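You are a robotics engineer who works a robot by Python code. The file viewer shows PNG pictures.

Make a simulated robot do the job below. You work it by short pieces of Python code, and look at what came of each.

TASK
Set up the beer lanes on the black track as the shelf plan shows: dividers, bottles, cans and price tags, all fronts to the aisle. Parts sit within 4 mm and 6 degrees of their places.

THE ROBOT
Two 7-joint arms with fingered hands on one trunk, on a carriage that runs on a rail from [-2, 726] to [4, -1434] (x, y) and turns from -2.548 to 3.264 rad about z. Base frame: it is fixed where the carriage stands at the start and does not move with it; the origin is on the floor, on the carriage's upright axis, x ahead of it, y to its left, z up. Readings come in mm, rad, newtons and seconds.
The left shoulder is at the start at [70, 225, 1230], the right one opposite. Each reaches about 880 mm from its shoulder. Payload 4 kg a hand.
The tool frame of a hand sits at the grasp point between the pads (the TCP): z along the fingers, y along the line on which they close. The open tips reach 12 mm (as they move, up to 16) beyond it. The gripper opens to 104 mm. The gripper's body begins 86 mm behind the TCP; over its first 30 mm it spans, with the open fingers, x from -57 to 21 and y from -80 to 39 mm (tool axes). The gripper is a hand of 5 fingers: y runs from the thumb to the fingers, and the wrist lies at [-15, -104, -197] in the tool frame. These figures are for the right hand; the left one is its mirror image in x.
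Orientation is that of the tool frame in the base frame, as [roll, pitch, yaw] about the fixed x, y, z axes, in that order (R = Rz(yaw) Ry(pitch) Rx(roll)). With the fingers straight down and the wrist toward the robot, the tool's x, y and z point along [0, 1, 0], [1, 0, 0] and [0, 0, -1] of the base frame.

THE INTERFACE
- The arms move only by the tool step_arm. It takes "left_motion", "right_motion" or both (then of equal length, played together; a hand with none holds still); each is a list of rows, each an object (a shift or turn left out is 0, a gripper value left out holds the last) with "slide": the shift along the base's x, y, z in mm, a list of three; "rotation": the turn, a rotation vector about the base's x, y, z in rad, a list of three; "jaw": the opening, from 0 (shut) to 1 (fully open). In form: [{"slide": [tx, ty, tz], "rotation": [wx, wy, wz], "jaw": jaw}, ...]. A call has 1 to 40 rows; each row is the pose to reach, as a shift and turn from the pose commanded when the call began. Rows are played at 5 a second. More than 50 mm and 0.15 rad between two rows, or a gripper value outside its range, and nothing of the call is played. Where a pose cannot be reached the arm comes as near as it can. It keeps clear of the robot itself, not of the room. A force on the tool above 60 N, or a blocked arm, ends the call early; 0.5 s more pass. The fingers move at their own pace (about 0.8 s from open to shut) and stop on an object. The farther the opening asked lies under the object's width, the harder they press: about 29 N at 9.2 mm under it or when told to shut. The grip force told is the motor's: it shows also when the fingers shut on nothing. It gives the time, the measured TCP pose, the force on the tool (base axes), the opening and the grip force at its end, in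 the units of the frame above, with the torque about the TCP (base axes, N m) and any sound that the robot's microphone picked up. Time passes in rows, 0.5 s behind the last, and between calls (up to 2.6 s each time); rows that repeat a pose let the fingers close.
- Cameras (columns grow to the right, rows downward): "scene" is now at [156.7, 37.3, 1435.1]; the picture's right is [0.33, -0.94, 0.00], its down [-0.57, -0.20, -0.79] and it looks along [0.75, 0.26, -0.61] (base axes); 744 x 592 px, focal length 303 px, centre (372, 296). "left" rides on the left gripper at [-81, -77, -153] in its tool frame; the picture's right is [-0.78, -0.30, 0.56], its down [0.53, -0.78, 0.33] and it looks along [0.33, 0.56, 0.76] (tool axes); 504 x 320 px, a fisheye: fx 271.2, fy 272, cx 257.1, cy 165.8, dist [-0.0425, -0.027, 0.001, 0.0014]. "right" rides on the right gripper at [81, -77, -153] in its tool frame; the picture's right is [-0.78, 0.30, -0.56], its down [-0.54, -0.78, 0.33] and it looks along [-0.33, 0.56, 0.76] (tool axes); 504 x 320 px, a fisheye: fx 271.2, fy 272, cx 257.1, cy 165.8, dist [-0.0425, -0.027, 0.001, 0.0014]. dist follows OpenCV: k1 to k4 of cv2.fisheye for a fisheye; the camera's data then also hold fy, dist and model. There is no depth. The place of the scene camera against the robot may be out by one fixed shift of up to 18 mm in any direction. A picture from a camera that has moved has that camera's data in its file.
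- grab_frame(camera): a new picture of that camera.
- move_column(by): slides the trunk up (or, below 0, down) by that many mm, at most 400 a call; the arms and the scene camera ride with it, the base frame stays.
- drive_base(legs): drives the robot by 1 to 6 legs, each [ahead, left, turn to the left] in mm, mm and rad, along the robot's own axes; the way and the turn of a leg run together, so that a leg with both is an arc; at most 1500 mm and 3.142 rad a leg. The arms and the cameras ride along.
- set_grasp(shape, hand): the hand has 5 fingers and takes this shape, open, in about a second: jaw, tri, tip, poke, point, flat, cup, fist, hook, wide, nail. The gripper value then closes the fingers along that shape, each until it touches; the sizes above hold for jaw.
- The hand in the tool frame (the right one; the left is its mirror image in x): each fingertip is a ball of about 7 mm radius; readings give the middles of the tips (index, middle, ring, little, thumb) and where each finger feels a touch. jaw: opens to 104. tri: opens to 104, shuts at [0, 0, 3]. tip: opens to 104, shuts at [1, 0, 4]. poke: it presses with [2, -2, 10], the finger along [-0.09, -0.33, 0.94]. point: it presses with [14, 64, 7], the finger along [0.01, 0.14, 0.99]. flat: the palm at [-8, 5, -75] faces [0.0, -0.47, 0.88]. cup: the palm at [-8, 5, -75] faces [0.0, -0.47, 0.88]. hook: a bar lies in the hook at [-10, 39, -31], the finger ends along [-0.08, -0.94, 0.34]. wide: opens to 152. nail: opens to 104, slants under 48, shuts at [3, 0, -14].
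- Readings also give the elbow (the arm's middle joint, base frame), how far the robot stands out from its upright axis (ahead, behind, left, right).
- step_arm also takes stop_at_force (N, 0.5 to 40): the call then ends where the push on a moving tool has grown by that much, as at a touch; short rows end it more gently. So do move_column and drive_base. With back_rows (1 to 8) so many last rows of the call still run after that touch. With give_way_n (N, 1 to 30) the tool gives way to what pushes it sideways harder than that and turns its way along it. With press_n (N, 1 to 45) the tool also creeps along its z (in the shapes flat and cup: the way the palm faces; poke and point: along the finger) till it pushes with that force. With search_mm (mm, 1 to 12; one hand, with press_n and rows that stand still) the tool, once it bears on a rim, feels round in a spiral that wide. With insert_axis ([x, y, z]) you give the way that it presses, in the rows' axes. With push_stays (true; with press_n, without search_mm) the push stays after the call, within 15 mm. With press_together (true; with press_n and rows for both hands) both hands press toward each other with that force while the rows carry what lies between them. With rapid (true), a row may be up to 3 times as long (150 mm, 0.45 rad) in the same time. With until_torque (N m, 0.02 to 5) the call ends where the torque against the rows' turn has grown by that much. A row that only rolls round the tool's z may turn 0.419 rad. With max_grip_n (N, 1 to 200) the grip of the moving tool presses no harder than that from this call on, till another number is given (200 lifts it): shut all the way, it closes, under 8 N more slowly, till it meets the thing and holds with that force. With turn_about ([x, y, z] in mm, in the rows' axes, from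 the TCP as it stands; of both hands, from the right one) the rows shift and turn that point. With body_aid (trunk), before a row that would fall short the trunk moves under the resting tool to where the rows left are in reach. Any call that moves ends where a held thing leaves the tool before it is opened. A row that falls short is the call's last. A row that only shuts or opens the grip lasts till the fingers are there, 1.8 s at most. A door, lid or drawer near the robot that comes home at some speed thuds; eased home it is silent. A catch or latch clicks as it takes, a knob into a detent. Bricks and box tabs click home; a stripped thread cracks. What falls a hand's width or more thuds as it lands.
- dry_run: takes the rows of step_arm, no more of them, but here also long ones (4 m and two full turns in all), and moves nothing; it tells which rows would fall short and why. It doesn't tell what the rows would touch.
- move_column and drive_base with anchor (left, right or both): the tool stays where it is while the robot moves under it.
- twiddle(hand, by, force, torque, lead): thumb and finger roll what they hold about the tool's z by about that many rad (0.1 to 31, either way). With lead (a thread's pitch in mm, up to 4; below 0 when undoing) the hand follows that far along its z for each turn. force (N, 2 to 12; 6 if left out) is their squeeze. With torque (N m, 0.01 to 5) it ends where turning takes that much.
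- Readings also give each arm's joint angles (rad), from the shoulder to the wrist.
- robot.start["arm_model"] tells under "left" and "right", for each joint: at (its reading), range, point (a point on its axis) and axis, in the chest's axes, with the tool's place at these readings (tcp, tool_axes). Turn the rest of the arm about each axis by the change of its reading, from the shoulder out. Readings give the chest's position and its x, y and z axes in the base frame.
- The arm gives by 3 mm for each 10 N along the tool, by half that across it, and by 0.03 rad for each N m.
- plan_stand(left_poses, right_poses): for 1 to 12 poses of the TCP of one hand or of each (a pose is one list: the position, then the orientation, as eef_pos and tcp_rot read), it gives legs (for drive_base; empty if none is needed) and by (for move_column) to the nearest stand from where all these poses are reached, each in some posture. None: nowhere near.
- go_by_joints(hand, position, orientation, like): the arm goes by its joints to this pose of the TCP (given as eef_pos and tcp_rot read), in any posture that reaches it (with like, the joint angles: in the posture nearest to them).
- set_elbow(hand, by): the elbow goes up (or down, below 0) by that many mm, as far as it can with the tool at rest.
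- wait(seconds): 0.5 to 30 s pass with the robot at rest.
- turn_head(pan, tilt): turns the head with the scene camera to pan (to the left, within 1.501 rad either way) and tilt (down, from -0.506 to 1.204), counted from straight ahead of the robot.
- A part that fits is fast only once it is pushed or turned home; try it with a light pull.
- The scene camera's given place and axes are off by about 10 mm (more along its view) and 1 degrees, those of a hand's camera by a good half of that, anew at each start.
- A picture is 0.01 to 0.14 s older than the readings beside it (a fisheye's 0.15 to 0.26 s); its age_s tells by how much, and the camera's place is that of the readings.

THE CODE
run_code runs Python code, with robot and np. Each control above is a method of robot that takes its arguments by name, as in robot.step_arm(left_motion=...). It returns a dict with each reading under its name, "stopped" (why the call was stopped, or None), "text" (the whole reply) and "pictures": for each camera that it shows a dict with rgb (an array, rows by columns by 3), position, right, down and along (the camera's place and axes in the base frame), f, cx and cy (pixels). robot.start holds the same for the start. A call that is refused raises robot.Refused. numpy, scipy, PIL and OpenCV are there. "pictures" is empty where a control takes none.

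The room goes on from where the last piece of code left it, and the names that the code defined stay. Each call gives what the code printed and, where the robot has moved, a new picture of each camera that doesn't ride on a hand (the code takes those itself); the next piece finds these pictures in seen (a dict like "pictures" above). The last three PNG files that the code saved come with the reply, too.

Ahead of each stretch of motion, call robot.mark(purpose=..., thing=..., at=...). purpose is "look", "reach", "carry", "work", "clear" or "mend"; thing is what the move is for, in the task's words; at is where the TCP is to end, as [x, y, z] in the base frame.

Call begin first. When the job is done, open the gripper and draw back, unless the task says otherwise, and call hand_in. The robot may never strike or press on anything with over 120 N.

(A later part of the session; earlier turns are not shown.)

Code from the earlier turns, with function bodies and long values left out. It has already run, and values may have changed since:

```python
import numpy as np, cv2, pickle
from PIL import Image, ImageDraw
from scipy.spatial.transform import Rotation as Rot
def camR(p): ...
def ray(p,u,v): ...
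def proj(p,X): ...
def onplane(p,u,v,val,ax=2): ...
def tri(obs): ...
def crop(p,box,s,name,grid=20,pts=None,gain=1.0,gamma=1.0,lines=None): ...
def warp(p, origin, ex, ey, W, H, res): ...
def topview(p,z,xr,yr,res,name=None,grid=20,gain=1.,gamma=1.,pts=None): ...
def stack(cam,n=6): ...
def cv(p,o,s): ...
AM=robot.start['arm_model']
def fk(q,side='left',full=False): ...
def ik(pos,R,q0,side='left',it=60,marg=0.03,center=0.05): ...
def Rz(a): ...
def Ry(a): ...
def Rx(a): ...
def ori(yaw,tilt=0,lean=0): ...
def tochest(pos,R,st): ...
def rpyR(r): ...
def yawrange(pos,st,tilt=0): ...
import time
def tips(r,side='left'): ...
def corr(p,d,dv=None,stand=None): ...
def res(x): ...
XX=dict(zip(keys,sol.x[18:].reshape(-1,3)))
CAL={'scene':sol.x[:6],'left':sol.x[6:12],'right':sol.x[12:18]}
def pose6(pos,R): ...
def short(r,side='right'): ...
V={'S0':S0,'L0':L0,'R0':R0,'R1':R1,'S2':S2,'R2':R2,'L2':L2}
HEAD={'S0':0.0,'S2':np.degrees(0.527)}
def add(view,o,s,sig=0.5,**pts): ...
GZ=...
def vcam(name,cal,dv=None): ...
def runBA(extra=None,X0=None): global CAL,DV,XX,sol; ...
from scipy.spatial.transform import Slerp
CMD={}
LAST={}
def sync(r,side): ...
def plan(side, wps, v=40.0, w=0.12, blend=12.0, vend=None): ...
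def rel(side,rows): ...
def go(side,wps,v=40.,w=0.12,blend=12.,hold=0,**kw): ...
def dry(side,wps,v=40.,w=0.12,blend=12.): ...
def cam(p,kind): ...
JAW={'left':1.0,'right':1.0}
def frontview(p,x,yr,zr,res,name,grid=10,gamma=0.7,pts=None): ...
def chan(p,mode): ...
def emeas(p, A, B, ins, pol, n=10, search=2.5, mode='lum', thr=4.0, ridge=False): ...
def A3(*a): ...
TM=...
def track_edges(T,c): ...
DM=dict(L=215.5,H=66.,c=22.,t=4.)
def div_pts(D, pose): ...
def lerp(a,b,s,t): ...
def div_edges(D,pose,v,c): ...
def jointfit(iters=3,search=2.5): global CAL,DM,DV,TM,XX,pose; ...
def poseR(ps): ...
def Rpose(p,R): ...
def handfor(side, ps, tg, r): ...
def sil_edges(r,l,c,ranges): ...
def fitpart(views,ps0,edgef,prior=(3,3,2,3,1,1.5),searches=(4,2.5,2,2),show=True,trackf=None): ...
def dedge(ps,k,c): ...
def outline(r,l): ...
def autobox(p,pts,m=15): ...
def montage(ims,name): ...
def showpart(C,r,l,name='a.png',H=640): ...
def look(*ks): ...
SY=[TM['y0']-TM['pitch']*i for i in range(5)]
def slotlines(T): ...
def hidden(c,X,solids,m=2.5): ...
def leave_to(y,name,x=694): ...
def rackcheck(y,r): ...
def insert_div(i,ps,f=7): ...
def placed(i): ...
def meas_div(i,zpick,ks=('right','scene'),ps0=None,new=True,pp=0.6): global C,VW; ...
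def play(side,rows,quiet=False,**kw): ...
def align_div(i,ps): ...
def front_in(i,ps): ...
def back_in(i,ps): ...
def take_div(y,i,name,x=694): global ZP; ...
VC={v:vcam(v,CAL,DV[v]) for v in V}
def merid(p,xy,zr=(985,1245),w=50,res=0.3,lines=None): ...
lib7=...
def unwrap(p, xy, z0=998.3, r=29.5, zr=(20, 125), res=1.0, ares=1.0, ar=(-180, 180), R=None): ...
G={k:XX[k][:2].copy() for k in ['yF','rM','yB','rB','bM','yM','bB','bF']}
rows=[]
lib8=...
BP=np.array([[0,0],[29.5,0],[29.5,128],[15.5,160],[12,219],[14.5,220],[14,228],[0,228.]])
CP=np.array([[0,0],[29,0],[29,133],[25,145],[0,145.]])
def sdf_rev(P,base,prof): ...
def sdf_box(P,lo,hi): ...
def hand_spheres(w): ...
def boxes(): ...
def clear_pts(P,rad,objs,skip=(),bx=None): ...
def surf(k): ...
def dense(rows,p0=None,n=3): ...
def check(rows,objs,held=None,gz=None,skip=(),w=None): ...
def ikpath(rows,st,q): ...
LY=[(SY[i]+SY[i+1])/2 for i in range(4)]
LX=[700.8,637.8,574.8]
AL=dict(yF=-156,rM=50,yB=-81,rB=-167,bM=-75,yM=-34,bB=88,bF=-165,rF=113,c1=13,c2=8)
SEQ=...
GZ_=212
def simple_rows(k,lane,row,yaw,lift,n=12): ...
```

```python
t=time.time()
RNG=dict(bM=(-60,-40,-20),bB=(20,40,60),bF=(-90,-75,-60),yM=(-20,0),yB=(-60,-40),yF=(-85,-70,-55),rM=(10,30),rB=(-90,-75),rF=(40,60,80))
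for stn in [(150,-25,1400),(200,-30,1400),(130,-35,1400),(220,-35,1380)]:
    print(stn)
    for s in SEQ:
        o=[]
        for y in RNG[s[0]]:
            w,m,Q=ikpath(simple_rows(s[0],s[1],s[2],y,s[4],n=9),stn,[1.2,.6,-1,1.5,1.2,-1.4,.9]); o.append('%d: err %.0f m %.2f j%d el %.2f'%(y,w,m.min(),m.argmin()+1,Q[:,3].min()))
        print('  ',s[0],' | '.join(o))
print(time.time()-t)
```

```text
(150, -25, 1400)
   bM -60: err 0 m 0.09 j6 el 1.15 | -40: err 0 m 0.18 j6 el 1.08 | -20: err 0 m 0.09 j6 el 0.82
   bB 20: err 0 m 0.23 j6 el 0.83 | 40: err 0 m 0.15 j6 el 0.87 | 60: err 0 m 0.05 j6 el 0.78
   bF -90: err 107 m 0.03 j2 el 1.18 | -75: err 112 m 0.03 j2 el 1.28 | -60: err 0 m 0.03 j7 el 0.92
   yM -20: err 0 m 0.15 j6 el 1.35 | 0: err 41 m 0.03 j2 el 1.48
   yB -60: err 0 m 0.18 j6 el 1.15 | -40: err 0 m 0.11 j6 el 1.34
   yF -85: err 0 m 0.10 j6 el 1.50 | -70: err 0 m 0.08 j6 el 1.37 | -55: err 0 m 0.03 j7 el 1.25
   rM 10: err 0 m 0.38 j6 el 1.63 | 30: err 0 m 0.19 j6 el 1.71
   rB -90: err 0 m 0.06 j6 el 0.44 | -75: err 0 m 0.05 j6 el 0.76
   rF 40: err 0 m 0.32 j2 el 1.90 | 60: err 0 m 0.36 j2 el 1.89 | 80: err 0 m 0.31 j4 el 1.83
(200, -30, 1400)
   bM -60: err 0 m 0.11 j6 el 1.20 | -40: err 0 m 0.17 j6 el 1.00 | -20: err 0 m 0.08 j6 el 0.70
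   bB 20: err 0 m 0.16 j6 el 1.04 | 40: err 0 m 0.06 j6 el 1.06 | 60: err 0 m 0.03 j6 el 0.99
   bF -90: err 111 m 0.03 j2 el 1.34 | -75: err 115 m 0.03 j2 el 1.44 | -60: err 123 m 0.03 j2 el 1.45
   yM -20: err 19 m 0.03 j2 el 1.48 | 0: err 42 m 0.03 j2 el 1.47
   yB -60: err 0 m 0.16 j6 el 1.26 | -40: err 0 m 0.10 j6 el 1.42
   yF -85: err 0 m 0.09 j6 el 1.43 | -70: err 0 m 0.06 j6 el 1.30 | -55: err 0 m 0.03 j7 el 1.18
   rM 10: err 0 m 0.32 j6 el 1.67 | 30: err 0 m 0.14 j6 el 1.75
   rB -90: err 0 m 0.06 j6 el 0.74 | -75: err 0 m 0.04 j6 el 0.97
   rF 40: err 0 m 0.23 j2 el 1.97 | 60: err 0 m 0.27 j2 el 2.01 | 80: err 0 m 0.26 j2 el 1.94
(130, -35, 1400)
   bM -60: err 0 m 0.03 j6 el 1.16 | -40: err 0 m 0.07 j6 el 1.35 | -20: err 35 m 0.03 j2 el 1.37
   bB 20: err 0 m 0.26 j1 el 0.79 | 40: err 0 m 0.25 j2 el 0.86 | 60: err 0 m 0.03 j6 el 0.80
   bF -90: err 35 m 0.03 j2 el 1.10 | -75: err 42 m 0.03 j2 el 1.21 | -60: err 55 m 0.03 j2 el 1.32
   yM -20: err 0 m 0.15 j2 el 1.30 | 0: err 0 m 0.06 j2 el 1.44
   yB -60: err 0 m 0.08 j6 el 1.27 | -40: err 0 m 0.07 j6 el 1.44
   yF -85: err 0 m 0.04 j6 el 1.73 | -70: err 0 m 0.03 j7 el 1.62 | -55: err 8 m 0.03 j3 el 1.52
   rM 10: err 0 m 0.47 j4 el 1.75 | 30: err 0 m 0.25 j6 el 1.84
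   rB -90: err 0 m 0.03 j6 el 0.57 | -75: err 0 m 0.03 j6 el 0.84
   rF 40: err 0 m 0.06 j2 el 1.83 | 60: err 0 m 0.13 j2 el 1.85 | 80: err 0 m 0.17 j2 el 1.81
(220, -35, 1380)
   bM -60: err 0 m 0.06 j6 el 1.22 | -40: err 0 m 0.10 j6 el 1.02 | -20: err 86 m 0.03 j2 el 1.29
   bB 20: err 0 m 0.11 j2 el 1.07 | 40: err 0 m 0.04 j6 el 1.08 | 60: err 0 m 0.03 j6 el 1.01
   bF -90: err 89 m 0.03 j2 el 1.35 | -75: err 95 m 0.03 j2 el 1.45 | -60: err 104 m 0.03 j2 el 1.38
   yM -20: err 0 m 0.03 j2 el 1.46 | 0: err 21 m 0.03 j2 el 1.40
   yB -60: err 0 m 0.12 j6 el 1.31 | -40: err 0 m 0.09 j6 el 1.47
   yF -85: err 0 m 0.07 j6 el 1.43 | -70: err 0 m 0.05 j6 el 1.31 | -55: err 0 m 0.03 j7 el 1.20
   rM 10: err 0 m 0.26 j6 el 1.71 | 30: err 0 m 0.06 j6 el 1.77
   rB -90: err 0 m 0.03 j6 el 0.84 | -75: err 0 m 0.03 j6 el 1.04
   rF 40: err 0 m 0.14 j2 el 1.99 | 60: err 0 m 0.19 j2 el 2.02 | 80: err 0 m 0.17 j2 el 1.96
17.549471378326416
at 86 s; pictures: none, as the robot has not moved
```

```python
def carry_wps(k,lane,row,yaw,lift,via=(),hov=80,gz=GZ_,a=None,y1=None,v=42):
    a=np.r_[G[k],998.3+gz] if a is None else a; b=A3(LX[row],LY[lane],1002.7+gz+hov); y1=yaw-AL[k] if y1 is None else y1
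    pts=[a+[0,0,lift]]+[A3(q[0],q[1],998.3+gz+q[2]) for q in via]+[b+[0,0,12]]
    L=np.r_[0,np.cumsum(np.linalg.norm(np.diff(pts,axis=0),axis=1))]; pre=max(lift-30,0); f=(pre+L)/(pre+L[-1])
    W=[(a+[0,0,min(30,lift)],ori(yaw),None,14)]
    for p,t in zip(pts,f): W.append((p,ori(yaw+(y1-yaw)*t),None,v))
    W.append((b,None,None,8))
    out=[]; pl,yl=None,None
    return W
SEQ=[('yF',2,0,-85,95,[]),('bB',3,0,30,250,[(700,45,250)]),('bM',3,1,-45,165,[(605,370,150),(600,70,100)]),('bF',3,2,-85,165,[(552,380,165)]),
     ('yB',2,1,-50,95,[(745,235,95)]),('yM',2,2,-20,165,[(600,380,165),(585,260,120)]),('rM',0,0,10,95,[]),('rB',0,1,-85,95,[(650,300,95)]),('rF',0,2,55,165,[(555,380,165)])]
sync(LAST['r'],'left'); CMDL=[x.copy() for x in CMD['left']]
for stn in [(140,-27,1435),(110,-27,1435),(150,-33,1435)]:
    objs={k:np.r_[G[k],998.3] for k in G}; print(stn)
    for k,lane,row,yaw,lift,via in SEQ:
        CMD['left']=[np.r_[G[k],998.3+GZ_],ori(yaw)]; JAW['left']=0.
        rows=[(CMD['left'][0],CMD['left'][1],0.)]+plan('left',carry_wps(k,lane,row,yaw,lift,via),w=0.14)
        w,m,Q=ikpath(rows,stn,[1.2,.6,-1,1.5,1.2,-1.4,.9])
        print('  ',k,len(rows),'err %.0f'%w,m, check(rows,objs,k,GZ_,w=40) if stn[0]==140 else '')
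        objs[k]=A3(LX[row],LY[lane],1002.7)
CMD['left']=CMDL; JAW['left']=1.
dry('left',[((525,345,1290),ori(5),None)])
```

```text
(140, -27, 1435)
   yF 25 err 0 [1.07 0.72 0.56 0.36 0.68 0.11 0.72] ((np.float64(50.2), 'rM', 0.0), (np.float64(14.1), 'div2', 24.0))
   bB 29 err 0 [1.14 0.96 1.24 0.86 1.41 0.34 2.24] ((np.float64(17.6), 'post', 3.6666666666666665), (np.float64(-3.4), 'yF', 22.666666666666668))
   bM 20 err 0 [1.08 0.81 0.71 0.37 0.86 0.11 1.01] ((np.float64(28.9), 'rB', 0.0), (np.float64(4.0), 'bB', 18.666666666666668))
   bF 26 err 0 [0.83 0.53 0.39 0.23 0.53 0.05 0.26] ((np.float64(34.0), 'rF', 0.0), (np.float64(4.0), 'bM', 24.0))
   yB 16 err 0 [1.11 1.05 0.77 0.76 1.32 0.14 1.02] ((np.float64(26.5), 'wall', 0.0), (np.float64(-6.7), 'yF', 12.0))
   yM 21 err 0 [1.1  0.62 0.81 0.3  0.95 0.11 1.1 ] ((np.float64(56.0), 'yB', 20.0), (np.float64(4.0), 'yB', 19.666666666666668))
   rM 12 err 0 [1.73 1.08 1.56 0.53 1.51 0.64 1.77] ((np.float64(60.7), 'rB', 0.0), (np.float64(14.1), 'div0', 11.0))
   rB 27 err 0 [0.89 1.09 0.42 0.56 1.06 0.05 0.41] ((np.float64(26.4), 'wall', 5.0), (np.float64(3.6), 'rM', 23.333333333333332))
   rF 20 err 0 [1.66 0.26 1.22 0.37 1.23 0.75 1.36] ((np.float64(59.5), 'rB', 19.0), (np.float64(4.0), 'rB', 18.0))
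(110, -27, 1435)
   yF 25 err 0 [1.06 0.68 0.55 0.36 0.63 0.09 0.71] 
   bB 29 err 0 [1.15 0.96 1.26 0.72 1.39 0.34 2.35] 
   bM 20 err 0 [1.08 0.74 0.72 0.36 0.78 0.1  1.01] 
   bF 26 err 0 [0.82 0.51 0.37 0.23 0.53 0.04 0.24] 
   yB 16 err 0 [1.12 1.14 0.8  0.71 1.26 0.12 1.04] 
   yM 21 err 0 [1.13 0.62 0.87 0.29 0.89 0.11 1.14] 
   rM 12 err 0 [1.81 1.   1.58 0.54 1.48 0.72 1.81] 
   rB 27 err 0 [0.88 1.03 0.43 0.48 1.06 0.04 0.44] 
   rF 20 err 0 [1.61 0.25 1.18 0.4  1.18 0.76 1.44] 
(150, -33, 1435)
   yF 25 err 0 [1.04 0.58 0.52 0.3  0.65 0.07 0.65] 
   bB 29 err 0 [0.16 0.18 1.46 0.93 0.87 0.55 2.18] 
   bM 20 err 0 [1.06 0.63 0.68 0.31 0.81 0.08 0.96] 
   bF 26 err 0 [0.79 0.38 0.35 0.18 0.6  0.03 0.2 ] 
   yB 16 err 0 [1.1  1.18 0.77 0.68 1.22 0.09 0.98] 
   yM 21 err 0 [1.1  0.47 0.82 0.24 0.96 0.07 1.07] 
   rM 12 err 0 [1.93 0.88 1.59 0.47 1.5  0.72 1.69] 
   rB 27 err 0 [0.82 0.87 0.4  0.5  0.98 0.03 0.37] 
   rF 20 err 0 [1.48 0.12 1.09 0.32 1.21 0.68 1.36] 
every row is in reach
left fingertips at the last pose, as now bent (base frame): [[584.0, 345.0, 1286.0], [584.0, 362.0, 1285.0], [583.0, 379.0, 1289.0], [579.0, 394.0, 1308.0], [467.0, 340.0, 1288.0]]
at 86 s; pictures: scene
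```

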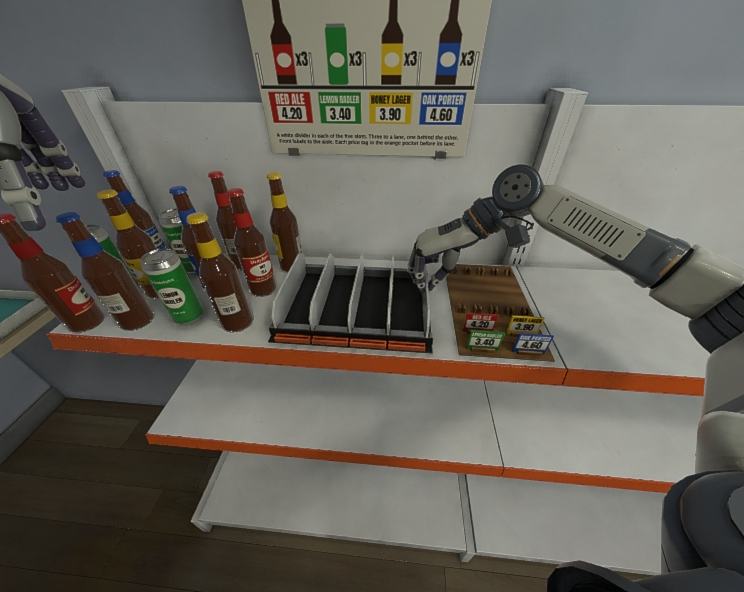

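```python
p,R=CMD['right']
robot.mark(purpose='clear',thing='fifth divider',at=(p+[0,0,45]).tolist())
play('right',[(p,R,13/104)],quiet=True)
rr_=plan('right',[(p+[0,0,25],None,None,14),(p+[-10,-5,50],None,None,20)]); n=len(rr_)
pl,Rl_=CMD['left']; tgt=A3(525,345,1290); sl=Slerp([0,1],Rot.from_matrix([Rl_,ori(5)]))
rl_=[]
for t in np.linspace(0,1,n+1)[1:]:
    s=0.5*t+0.5*(3*t*t-2*t**3); rl_.append((pl+(tgt-pl)*s,sl(s).as_matrix(),1.0))
print(n)
robot.mark(purpose='reach',thing='first Honey Lager bottle',at=[556,341,1211])
r=robot.step_arm(left_motion=rel('left',rl_),right_motion=rel('right',rr_)); short(r,'left'); short(r)
assert not r['stopped']
r=robot.set_grasp(shape='tri',hand='left')
r=robot.move_column(by=200,anchor='left'); short(r,'left'); print(r['chest position'],r['right_eef_pos'])
```

```text
4
t 88.8 stopped None pos [528.6, 346.0, 1289.3] rot [-3.141, -0.003, 1.661] F [-0.8, -0.2, 0.9] T [-0.01, 0.0, -0.02] w 104.0 gf 0.1 q [1.77, 0.297, -1.047, 1.276, 1.25, -1.623, 0.48]
t 88.8 stopped None pos [621.6, -34.7, 1108.5] rot [3.026, 0.019, -3.138] F [0.2, 0.2, 0.4] T [-0.04, -0.03, 0.03] w 13.8 gf 0.0 q [1.147, 1.292, -0.862, 1.709, 1.957, -1.271, -0.689]
t 93.2 stopped None pos [526.4, 347.7, 1290.0] rot [-3.14, -0.002, 1.661] F [-0.2, -0.1, -0.2] T [-0.01, 0.02, -0.04] w 102.2 gf 0.2 q [1.419, 0.442, -1.183, 1.581, 1.044, -1.368, 0.628]
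[-0.3, 0.3, 1429.1] [622.0, -35.1, 1308.3]
at 93 s; pictures: scene
```

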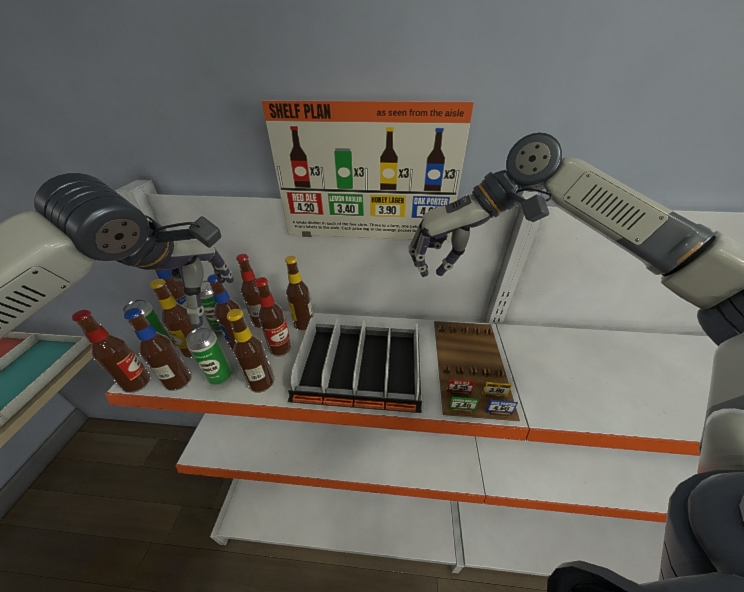

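```python
S6=stack('scene',6); L6=stack('left',4); r6=r
h=r['robot x, y, heading'][2]
robot.mark(purpose='reach',thing='first Honey Lager bottle',at=[556,341,1211])
r=robot.drive_base(legs=[[150*np.sin(h),150*np.cos(h),0],[0,0,np.radians(-25)-h]],anchor='left'); short(r,'left'); print(r['robot x, y, heading'],r['chest position'],r['right_eef_pos'],r['left_elbow'])
h=r['robot x, y, heading'][2]
r=robot.turn_head(pan=0.12-h,tilt=0.80); print(r['text']); LAST['r']=r
S7=stack('scene',6); L7=stack('left',4); r7=r
crop(L7,(0,0,504,320),3,'a.png',gamma=.7)
```

```text
t 104.7 stopped None pos [529.2, 341.9, 1291.0] rot [-3.14, 0.003, 1.651] F [0.1, 0.2, 0.1] T [0.0, 0.04, -0.02] w 102.2 gf 0.2 q [1.227, 1.696, -0.998, 2.421, 1.159, -1.492, 1.267]
[0.7, 150.1, -0.448] [-2.1, 150.6, 1426.9] [318.8, -384.5, 1309.6] [290.8, 638.7, 1444.1]
time: 106.3
left_eef_pos: [529.4, 341.7, 1291.0]
left_tcp_rot: [-3.141, 0.003, 1.651]
left_contact_force: [0.5, 0.0, -0.8]
left_ft_torque: [0.01, 0.03, 0.01]
left_width: 102.2
left_gripper_force: 0.0
left_shape: tri
left_fingertips: [[-8.3, 58.2, 2.4], [8.9, 58.5, 4.3], [24.7, -7.4, -55.0], [36.4, -8.6, -61.8], [-0.2, -60.3, 2.2]]
left_joint angles: [1.227, 1.696, -0.997, 2.421, 1.159, -1.492, 1.267]
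left_elbow: [290.8, 638.7, 1444.1]
right_eef_pos: [319.0, -384.4, 1309.6]
right_tcp_rot: [3.026, 0.02, 2.168]
right_contact_force: [0.3, -0.5, 0.2]
right_ft_torque: [0.02, 0.01, 0.03]
right_width: 13.8
right_gripper_force: 0.0
right_shape: tri
right_fingertips: [[8.9, 14.3, 3.8], [-8.8, 14.2, 4.6], [-24.2, -7.9, -55.3], [-35.8, -8.2, -61.6], [0.1, -15.2, 3.3]]
right_joint angles: [1.15, 1.288, -0.855, 1.705, 1.955, -1.279, -0.686]
right_elbow: [-79.9, -416.1, 1397.1]
trunk travel left (down, up): [-922.0, 18.0]
robot x, y, heading: [0.7, 150.1, -0.448]
stands out: [904.0, 462.0, 770.0, 1677.0]
chest position: [-1.9, 150.6, 1426.9]
chest axes: [[0.9002, -0.4355, 0.0], [0.4355, 0.9002, 0.0], [0.0, 0.0, 1.0]]
head pan, tilt: [0.567, 0.799]
at 106 s; pictures: scene, a.png
```

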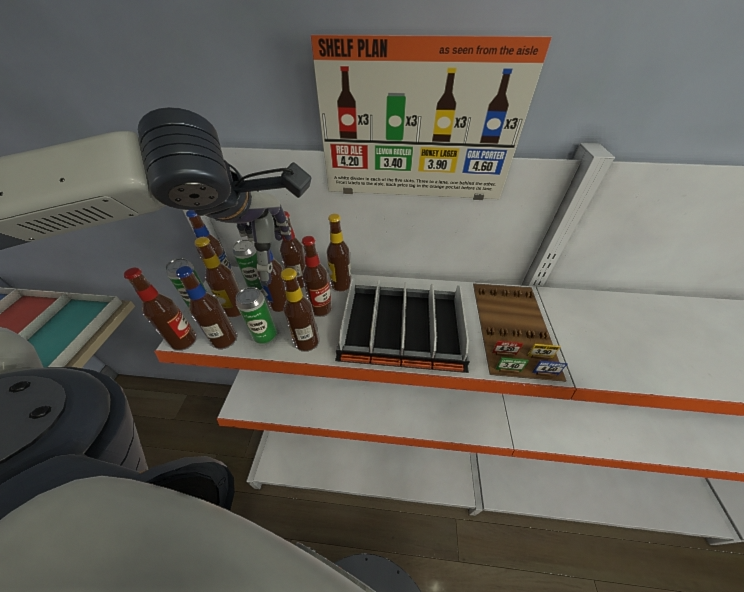

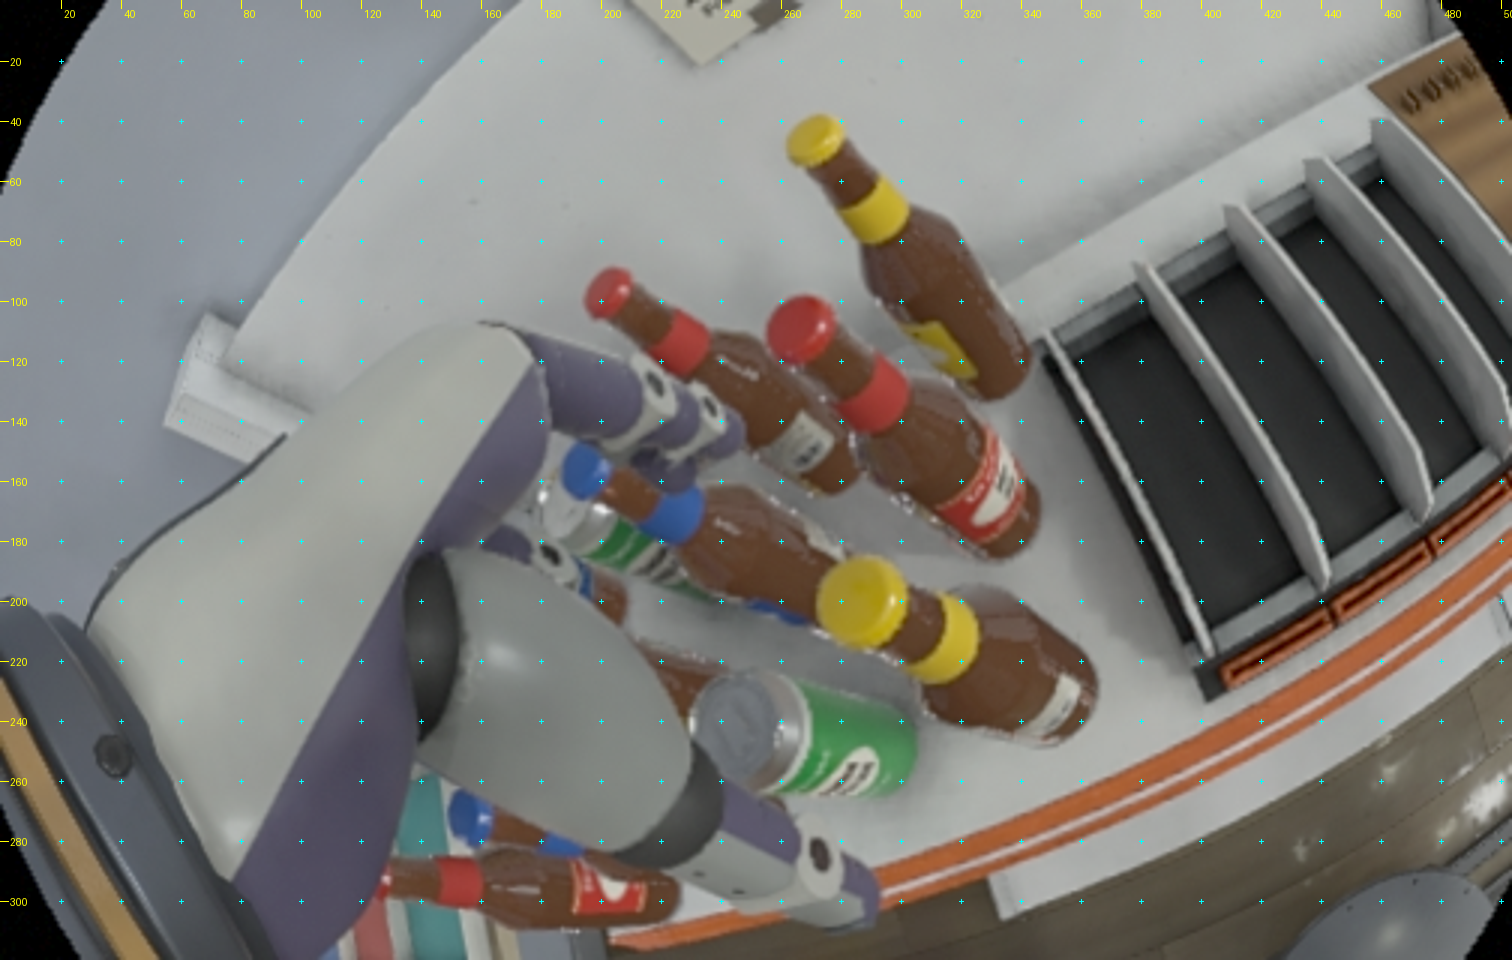

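```python
HEADING=np.degrees(-0.448)
V.update({'S6':S6,'L6':L6,'S7':S7,'L7':L7}); HEAD['S6']=30.3; HEAD['S7']=HEADING
S7c=cam(S7,'scene'); L7c=cam(L7,'left')
PT=[XX[k] for k in XX if k[0]!='d']+[np.r_[G['rF'],1223]]
crop(S7c,(115,195,365,375),6,'a.png',gamma=.7,pts=PT)
crop(S7c,(325,135,585,395),6,'b.png',gamma=.7,pts=PT)
crop(L7c,(140,25,440,320),5,'c.png',gamma=.7,pts=PT)
```

```text
at 106 s; pictures: a.png, b.png, c.png
```

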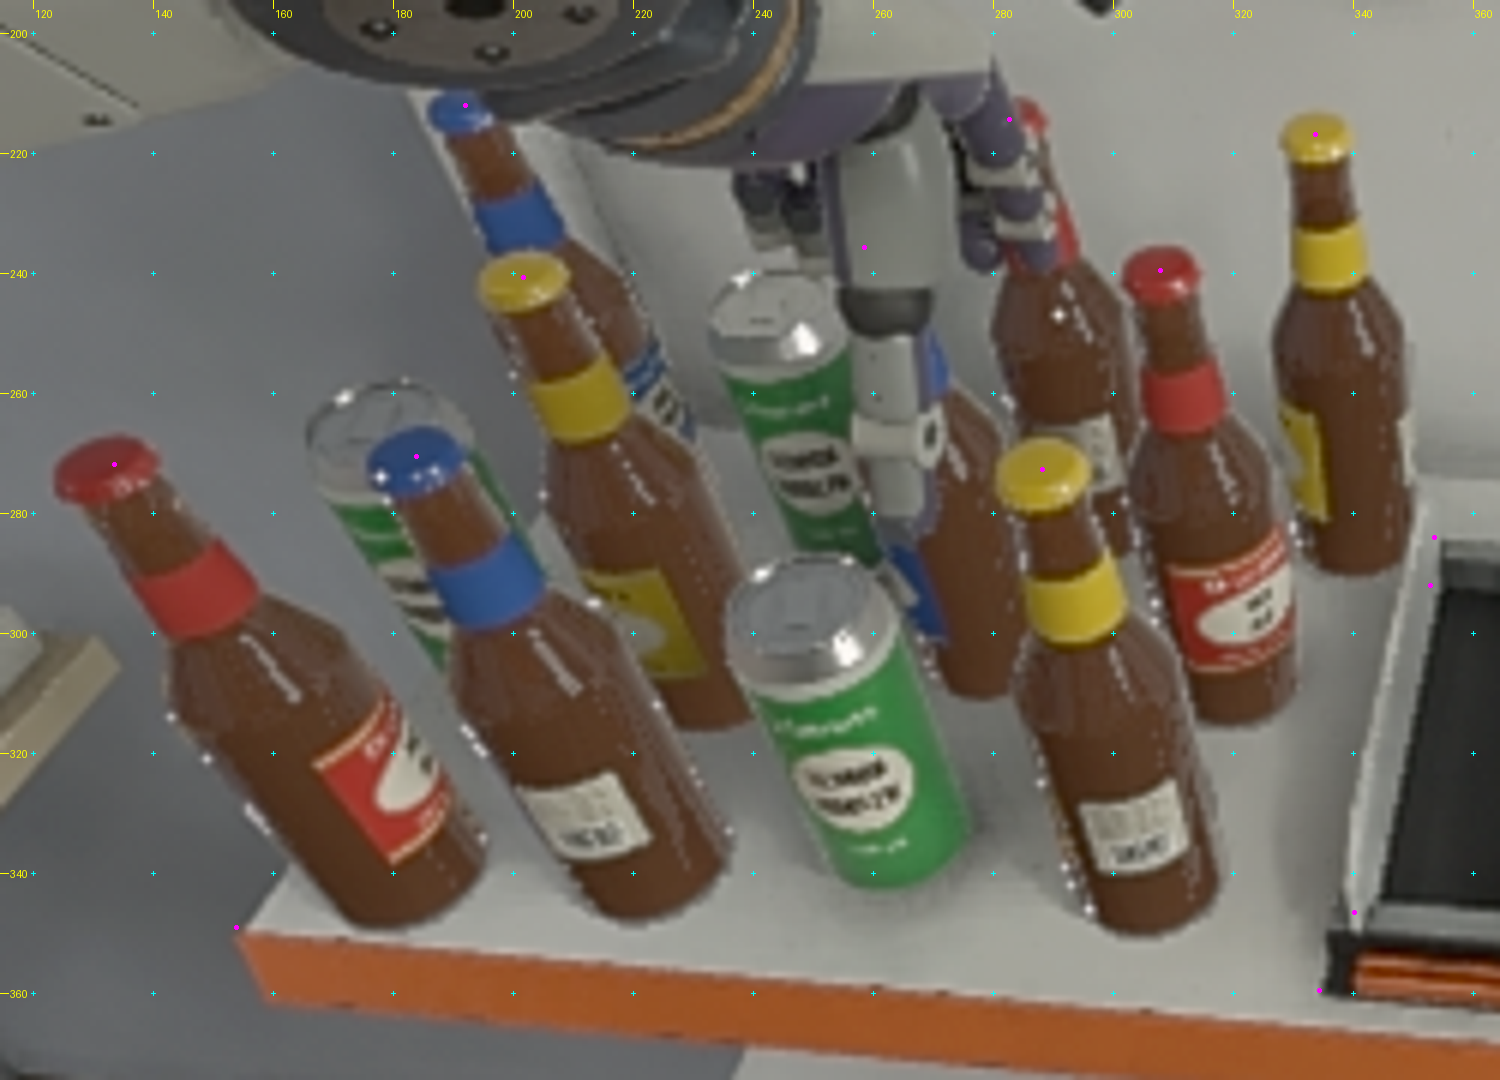

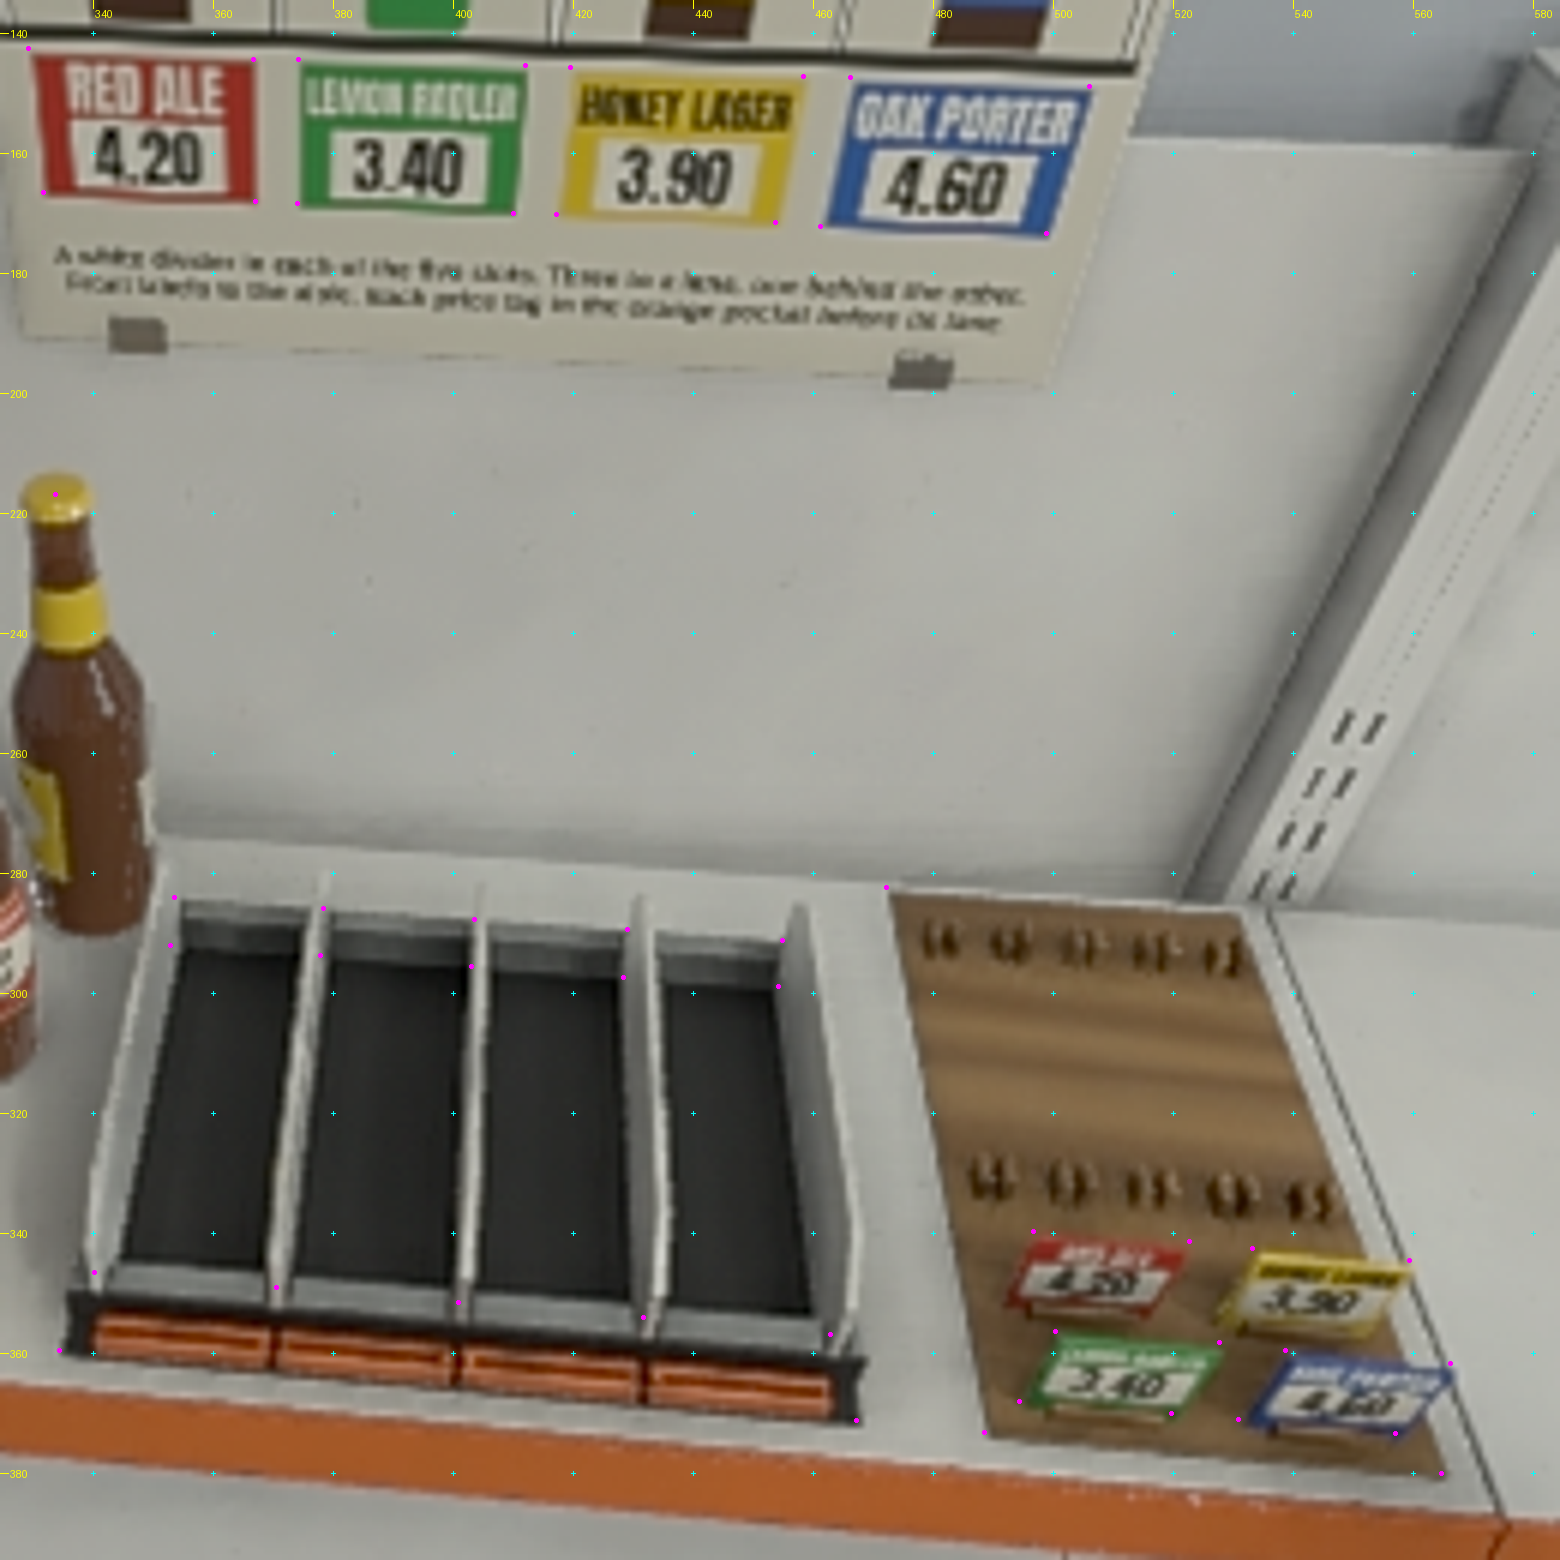

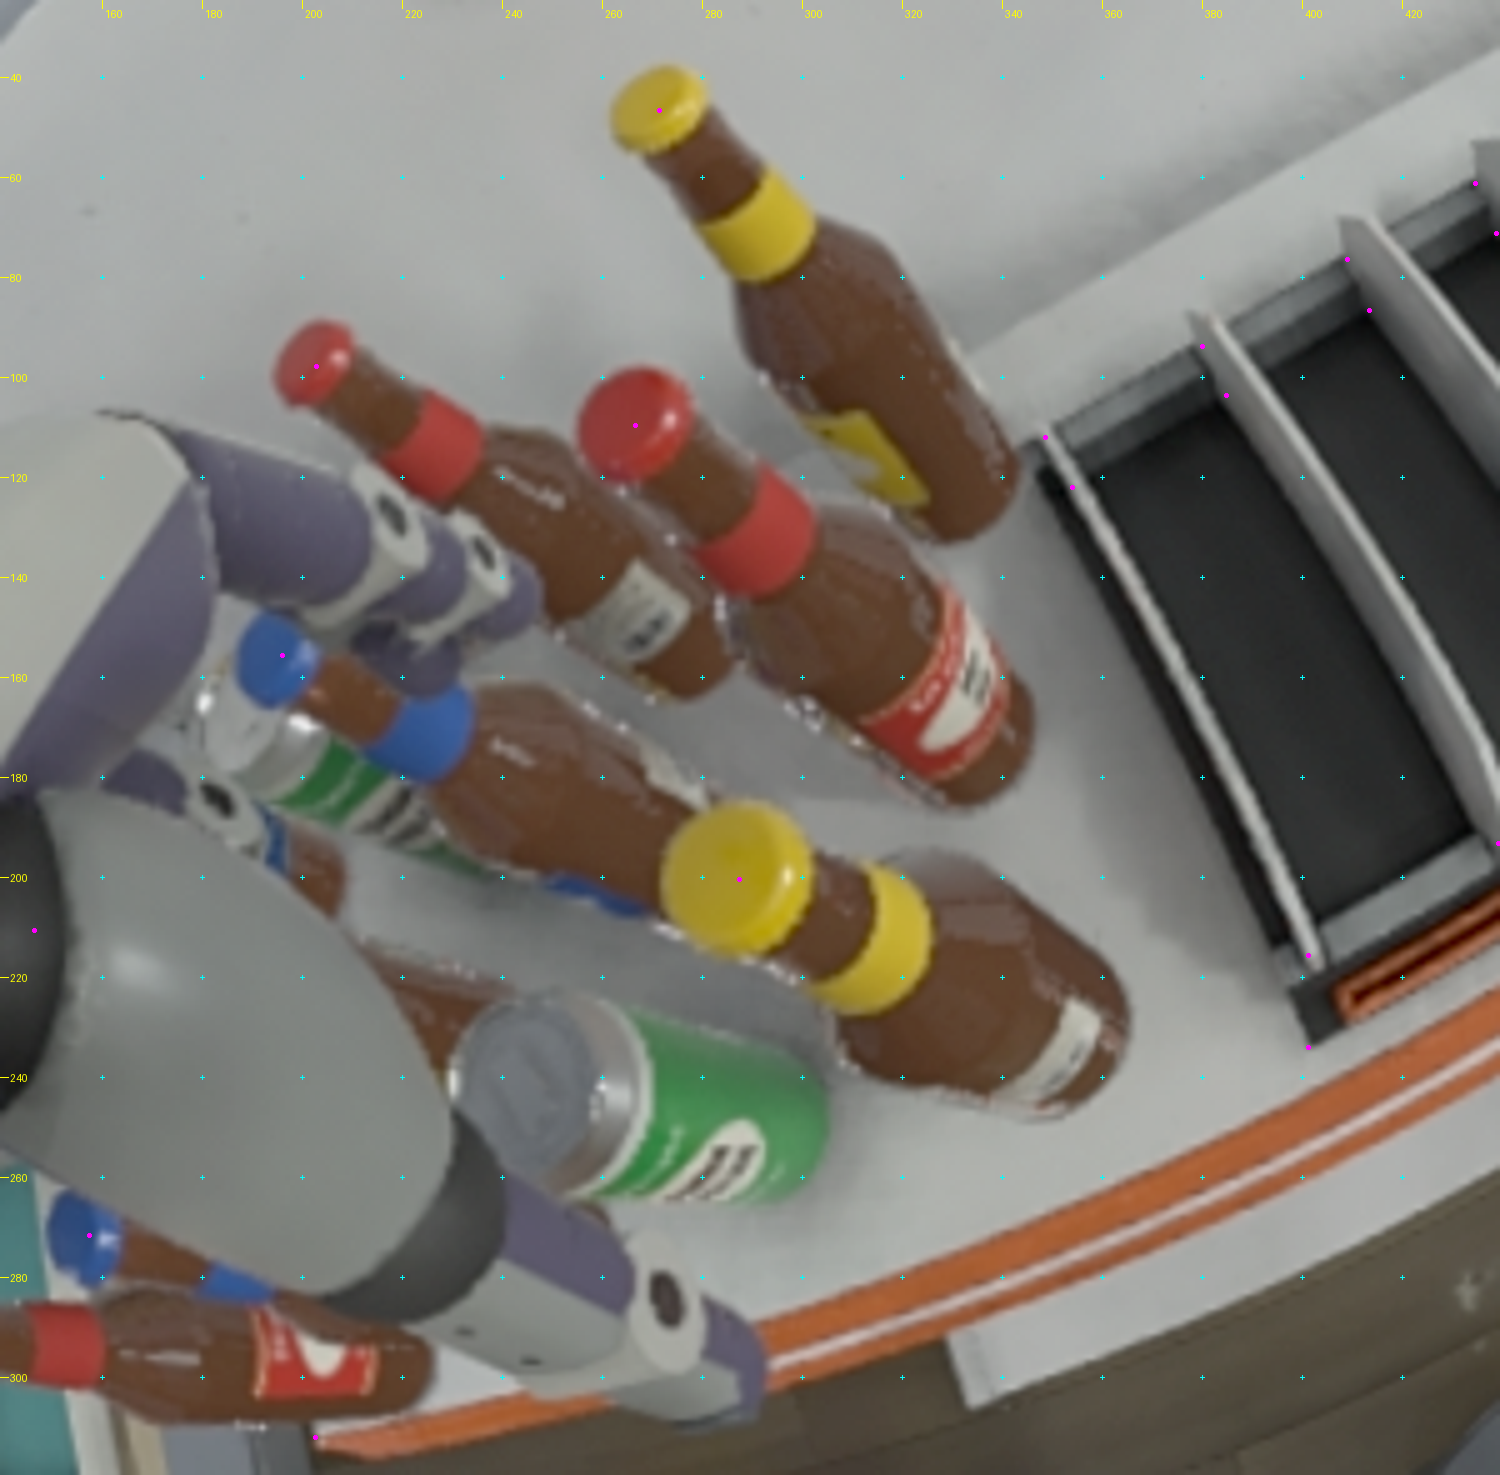

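```python
add('S7',(115,195),6,yF=(1043,475),rM=(1162,275),yB=(1316,138),yM=(524,282),bF=(415,462),rF=(106,470),shL=(238,932),trFL=(1320,994))
add('S7',(325,135),6,trFR=(861,1424),boFL=(989,1438),boFR=(1448,1478),boBL=(889,893),p1a=(32,54),p1b=(256,64),p1c=(256,205),p1d=(46,196),p2a=(301,66),p2b=(528,72),p2c=(516,216),p2d=(299,207),p3b=(806,82),p3c=(777,226),p3d=(558,217),p4a=(853,82),p4b=(1093,92),p4c=(1049,238),p4d=(823,229),redTR=(1192,1246),grTR=(1224,1347),yeTR=(1414,1264),blTR=(1455,1368))
add('L7',(140,25),5,yF=(737,878),rM=(635,425),yB=(659,109),rB=(314,363),bM=(278,659),bF=(85,1238),trFL=(1310,1046),shL=(314,1441))
add('L7',(0,0),3,0.7,boBL=(1367,87))
add('S2',(0,160),5,0.8,rF=(27,308))
GZ[7]=GZ[7]+['rF']; del V['S6'],V['L6']
for v in V: DV.setdefault(v,np.zeros(6))
XX['rF']=np.r_[G['rF'],1223]
TMs,DMs,CALs=dict(TM),dict(DM),dict(CAL)
_te=track_edges
def track_edges(T,c):
    E=_te(T,c)
    if c[2]>1560 or (400<c[0]<500 and c[1]>240 and c[2]>1400): E=[e for e in E if e[0] in('fb','fa','sf') or (c[2]>1560 and e[0]=='bc')]
    return E
jointfit(2,search=2)
track_edges=_te
for k in ['yF','rM','yB','rB','bM','yM','bB','bF','rF']: print(k,XX[k],XX[k][:2]-G[k])
```

```text
S0 {'R': (-0.13, 12), 'L': (-0.1, 12), 'fb': (0.23, 20), 'fa': (0.21, 20), 'bc': (-0.02, 20), 'fs': (0.11, 9), 'bs': (0.03, 9), 'sf': (0.01, 30)}
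L0 {'R': (-0.14, 12), 'L': (-0.28, 12), 'fb': (-0.32, 20), 'fa': (0.01, 20), 'bc': (0.01, 20), 'bt': (-0.01, 20), 'bd': (0.1, 20), 'pm': (-0.63, 20), 'fs': (0.02, 12), 'bs': (-0.03, 12), 'sf': (0.04, 18)}
R0 {'R': (0.13, 12), 'L': (0.29, 12), 'fb': (0.3, 20), 'fa': (0.23, 20), 'bc': (-0.08, 20), 'bt': (0.11, 16), 'pm': (0.04, 20), 'bd': (-0.1, 15), 'sf': (0.2, 19)}
R1 {'R': (0.21, 7), 'bc': (-0.05, 18), 'bt': (-0.01, 11), 'bd': (0.19, 17), 'fb': (0.43, 8), 'fa': (0.17, 7), 'pm': (-0.01, 7), 'sf': (0.15, 13)}
S2 {'R': (-0.17, 12), 'L': (-0.04, 12), 'fb': (0.2, 20), 'fa': (0.28, 20), 'bc': (-0.05, 20), 'fs': (0.18, 9), 'bs': (0.1, 9), 'sf': (-0.02, 30)}
R2 {'R': (0.11, 12), 'L': (0.22, 12), 'fb': (0.11, 20), 'fa': (0.2, 20), 'bt': (0.08, 10), 'pm': (-1.73, 13), 'bc': (0.19, 12), 'bd': (-0.1, 9), 'sf': (0.12, 30)}
L2 {'L': (-0.22, 12), 'fb': (-0.07, 10), 'fa': (-0.22, 10), 'bc': (-0.03, 15), 'bt': (0.04, 15), 'bd': (-0.04, 15), 'pm': (0.71, 10), 'fs': (-0.06, 6), 'bs': (-0.27, 6), 'sf': (-0.05, 15)}
R3 {'R': (0.1, 11), 'L': (0.15, 12), 'bc': (0.01, 15), 'bt': (0.01, 15), 'bd': (-0.08, 10), 'fb': (-0.15, 15), 'fa': (-0.17, 15), 'pm': (0.29, 14), 'sf': (-0.23, 16)}
R5 {'fb': (-0.32, 10), 'fa': (-0.45, 10), 'bc': (0.28, 5), 'bt': (0.0, 4), 'bd': (-0.58, 4), 'fs': (0.07, 3), 'sf': (0.08, 17), 'db': (0.03, 25), 'df': (-0.01, 4)}
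S5 {'R': (-0.01, 12), 'L': (0.53, 12), 'fb': (0.24, 20), 'fa': (0.25, 20), 'bc': (-0.14, 20), 'fs': (-0.1, 9), 'bs': (-0.07, 9), 'sf': (-0.1, 30), 'db': (-0.09, 16)}
L5 {'L': (-0.3, 10), 'fb': (-0.01, 10), 'fa': (-0.25, 10), 'bc': (-0.08, 12), 'bt': (-0.11, 11), 'pm': (0.67, 10), 'bd': (-0.04, 8), 'fs': (-0.28, 6), 'bs': (1.67, 3), 'sf': (-0.09, 15), 'dt': (-0.03, 8), 'dc': (0.1, 4)}
S7 {'fb': (0.15, 20), 'fa': (0.08, 20), 'bc': (-0.06, 19), 'sf': (0.15, 30)}
L7 {'fb': (-0.18, 15), 'fa': (-0.17, 15), 'sf': (-0.04, 17)}
R5 r 0 [-0.04  0.49]
R5 r 1 [-0.2  -0.24]
R5 r 2 [ 0.05 -0.03]
R5 r 5 [-0.26  0.14]
R5 r 4 [-1.77  0.14]
R5 r 3 [0.39 0.46]
S5 m 0 [ 0.03 -0.6 ]
S5 r 5 [ 0.38 -0.08]
L5 m 0 [-0.32 -0.23]
{'x0': 511.6, 'yR': -39.2, 'yL': 263.3, 'zs': 998.4, 'zf': 1002.9, 'xa': 528.6, 'xb': 541.5, 'zt': 1022.2, 'xc': 733.3, 'xd': 750.9, 'zd': 1017.6, 'y0': 251.6, 'pitch': 69.9, 'yaw': 0.1, 'xs': 498.9, 'xw': 815.0, 'xo': 517.0, 'xi': 527.0, 'zo': 1025.4, 'xm': 522.6} {'L': np.float64(214.22052099184967), 'H': np.float64(65.59060262510829), 'c': np.float64(22.53526453429807), 't': 4.0} [ 635.46  246.56 1035.1    -4.43    0.48    0.85] [1.02 0.84 1.34 0.41 0.42 0.21]
{'scene': array([-0.32,  0.26,  0.64,  5.64,  4.33, -7.04]), 'left': array([-0.22, -0.26,  0.02,  4.39,  0.65,  7.38]), 'right': array([-0.08, -0.72,  0.02,  1.89,  3.01, -1.31]), 'shift': array([ 1.12,  0.07, -7.2 ])}
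{'S0': array([-0.01,  0.03, -0.01, -0.26, -0.22, -0.1 ]), 'L0': array([ 0.  , -0.01, -0.04, -0.23,  0.46, -0.67]), 'R0': array([ 0.05,  0.3 ,  0.16, -0.16, -0.09, -0.19]), 'R1': array([ 0.06, -0.2 , -0.02, -0.18,  0.13,  0.1 ]), 'S2': array([-0.02,  0.01, -0.02,  0.13,  0.01, -0.17]), 'R2': array([-0.05, -0.08, -0.01,  0.56, -0.3 ,  0.47]), 'L2': array([ 0.01,  0.  ,  0.04,  0.07, -0.37,  0.97]), 'R3': array([-0.01,  0.07, -0.03,  0.13, -0.08, -0.12]), 'R5': array([ 0.03,  0.02, -0.03, -0.41,  0.52, -0.2 ]), 'S5': array([ 0.  ,  0.  ,  0.  , -0.14,  0.08,  0.25]), 'L5': array([ 0.02,  0.02,  0.02,  0.23, -0.08,  0.23]), 'S7': array([ 0.03, -0.04,  0.02,  0.28,  0.02, -0.03]), 'L7': array([-0.03,  0.01, -0.01,  0.15,  0.07, -0.48])}
yF [ 556.31  340.83 1223.29] [-0.1   0.09]
rM [ 665.4   330.3  1223.19] [-0.42 -0.05]
yB [ 760.75  292.04 1223.11] [-0.62 -0.08]
rB [ 759.5   416.17 1223.2 ] [ 0.03 -0.01]
bM [ 668.33  441.94 1223.34] [-0.6   0.03]
yM [ 638.12  557.41 1223.29] [-0.42 -0.1 ]
bB [ 747.44  638.62 1223.23] [-0.63 -0.22]
bF [ 541.86  544.38 1223.28] [-0.49  0.24]
rF [ 528.74  641.35 1223.14] [-0.33  2.23]
at 106 s; pictures: none, as the robot has not moved
```

```python
for k in ['yF','rM','yB','rB','bM','yM','bB','bF','rF']: G[k]=XX[k][:2].copy()
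LX=[700.4,637.4,574.4]
OBJ={k:np.r_[G[k],998.3] for k in G}
def drylong(side,rows,step=3):
    # dry run of a long path: every few rows, as shifts and unwrapped turns about z from the present command
    sub=rows[step-1::step]; 
    if sub[-1] is not rows[-1]: sub=sub+[rows[-1]]
    t=robot.dry_run(**{side+'_motion':[{k:v for k,v in d.items() if k!='jaw'} for d in rel(side,sub)]})['text']
    print(t.split('fingertips')[0]); return 'every row' in t
def plan_from(side,start,wps,jaw=0.,**kw):
    c,j=CMD[side],JAW[side]; CMD[side]=start; JAW[side]=jaw
    try: return plan(side,wps,**kw)
    finally: CMD[side],JAW[side]=c,j
def grasp_pt(k,yaw,gz=GZ_): return np.r_[G[k],998.3+gz]-ori(yaw)@A3(0.3,0.8,0)
sync(LAST['r'],'left'); JAW['left']=1.
k,yaw='yF',-85; a=grasp_pt(k,yaw)
rows=plan('left',[(a+[0,0,42],ori(yaw+12),50/104,30),(a+[0,0,30],ori(yaw),None,10)],w=0.14)
cr=plan_from('left',[a,ori(yaw)],carry_wps(k,2,0,yaw,95,[(610,200,97)],a=a),w=0.14)
print(len(rows),len(cr),check(rows,OBJ),check(cr,OBJ,k,GZ_,w=25))
ok=drylong('left',rows+[(a,ori(yaw),0)]+cr+[(cr[-1][0]-[0,0,80],cr[-1][1],0)],2)
```

```text
12 24 ((np.float64(12.8), 'yF', 11.0), (1000000000.0,)) ((np.float64(54.6), 'rM', 0.0), (np.float64(14.1), 'div2', 23.0))
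every row is in reach
left
at 106 s; pictures: scene
```

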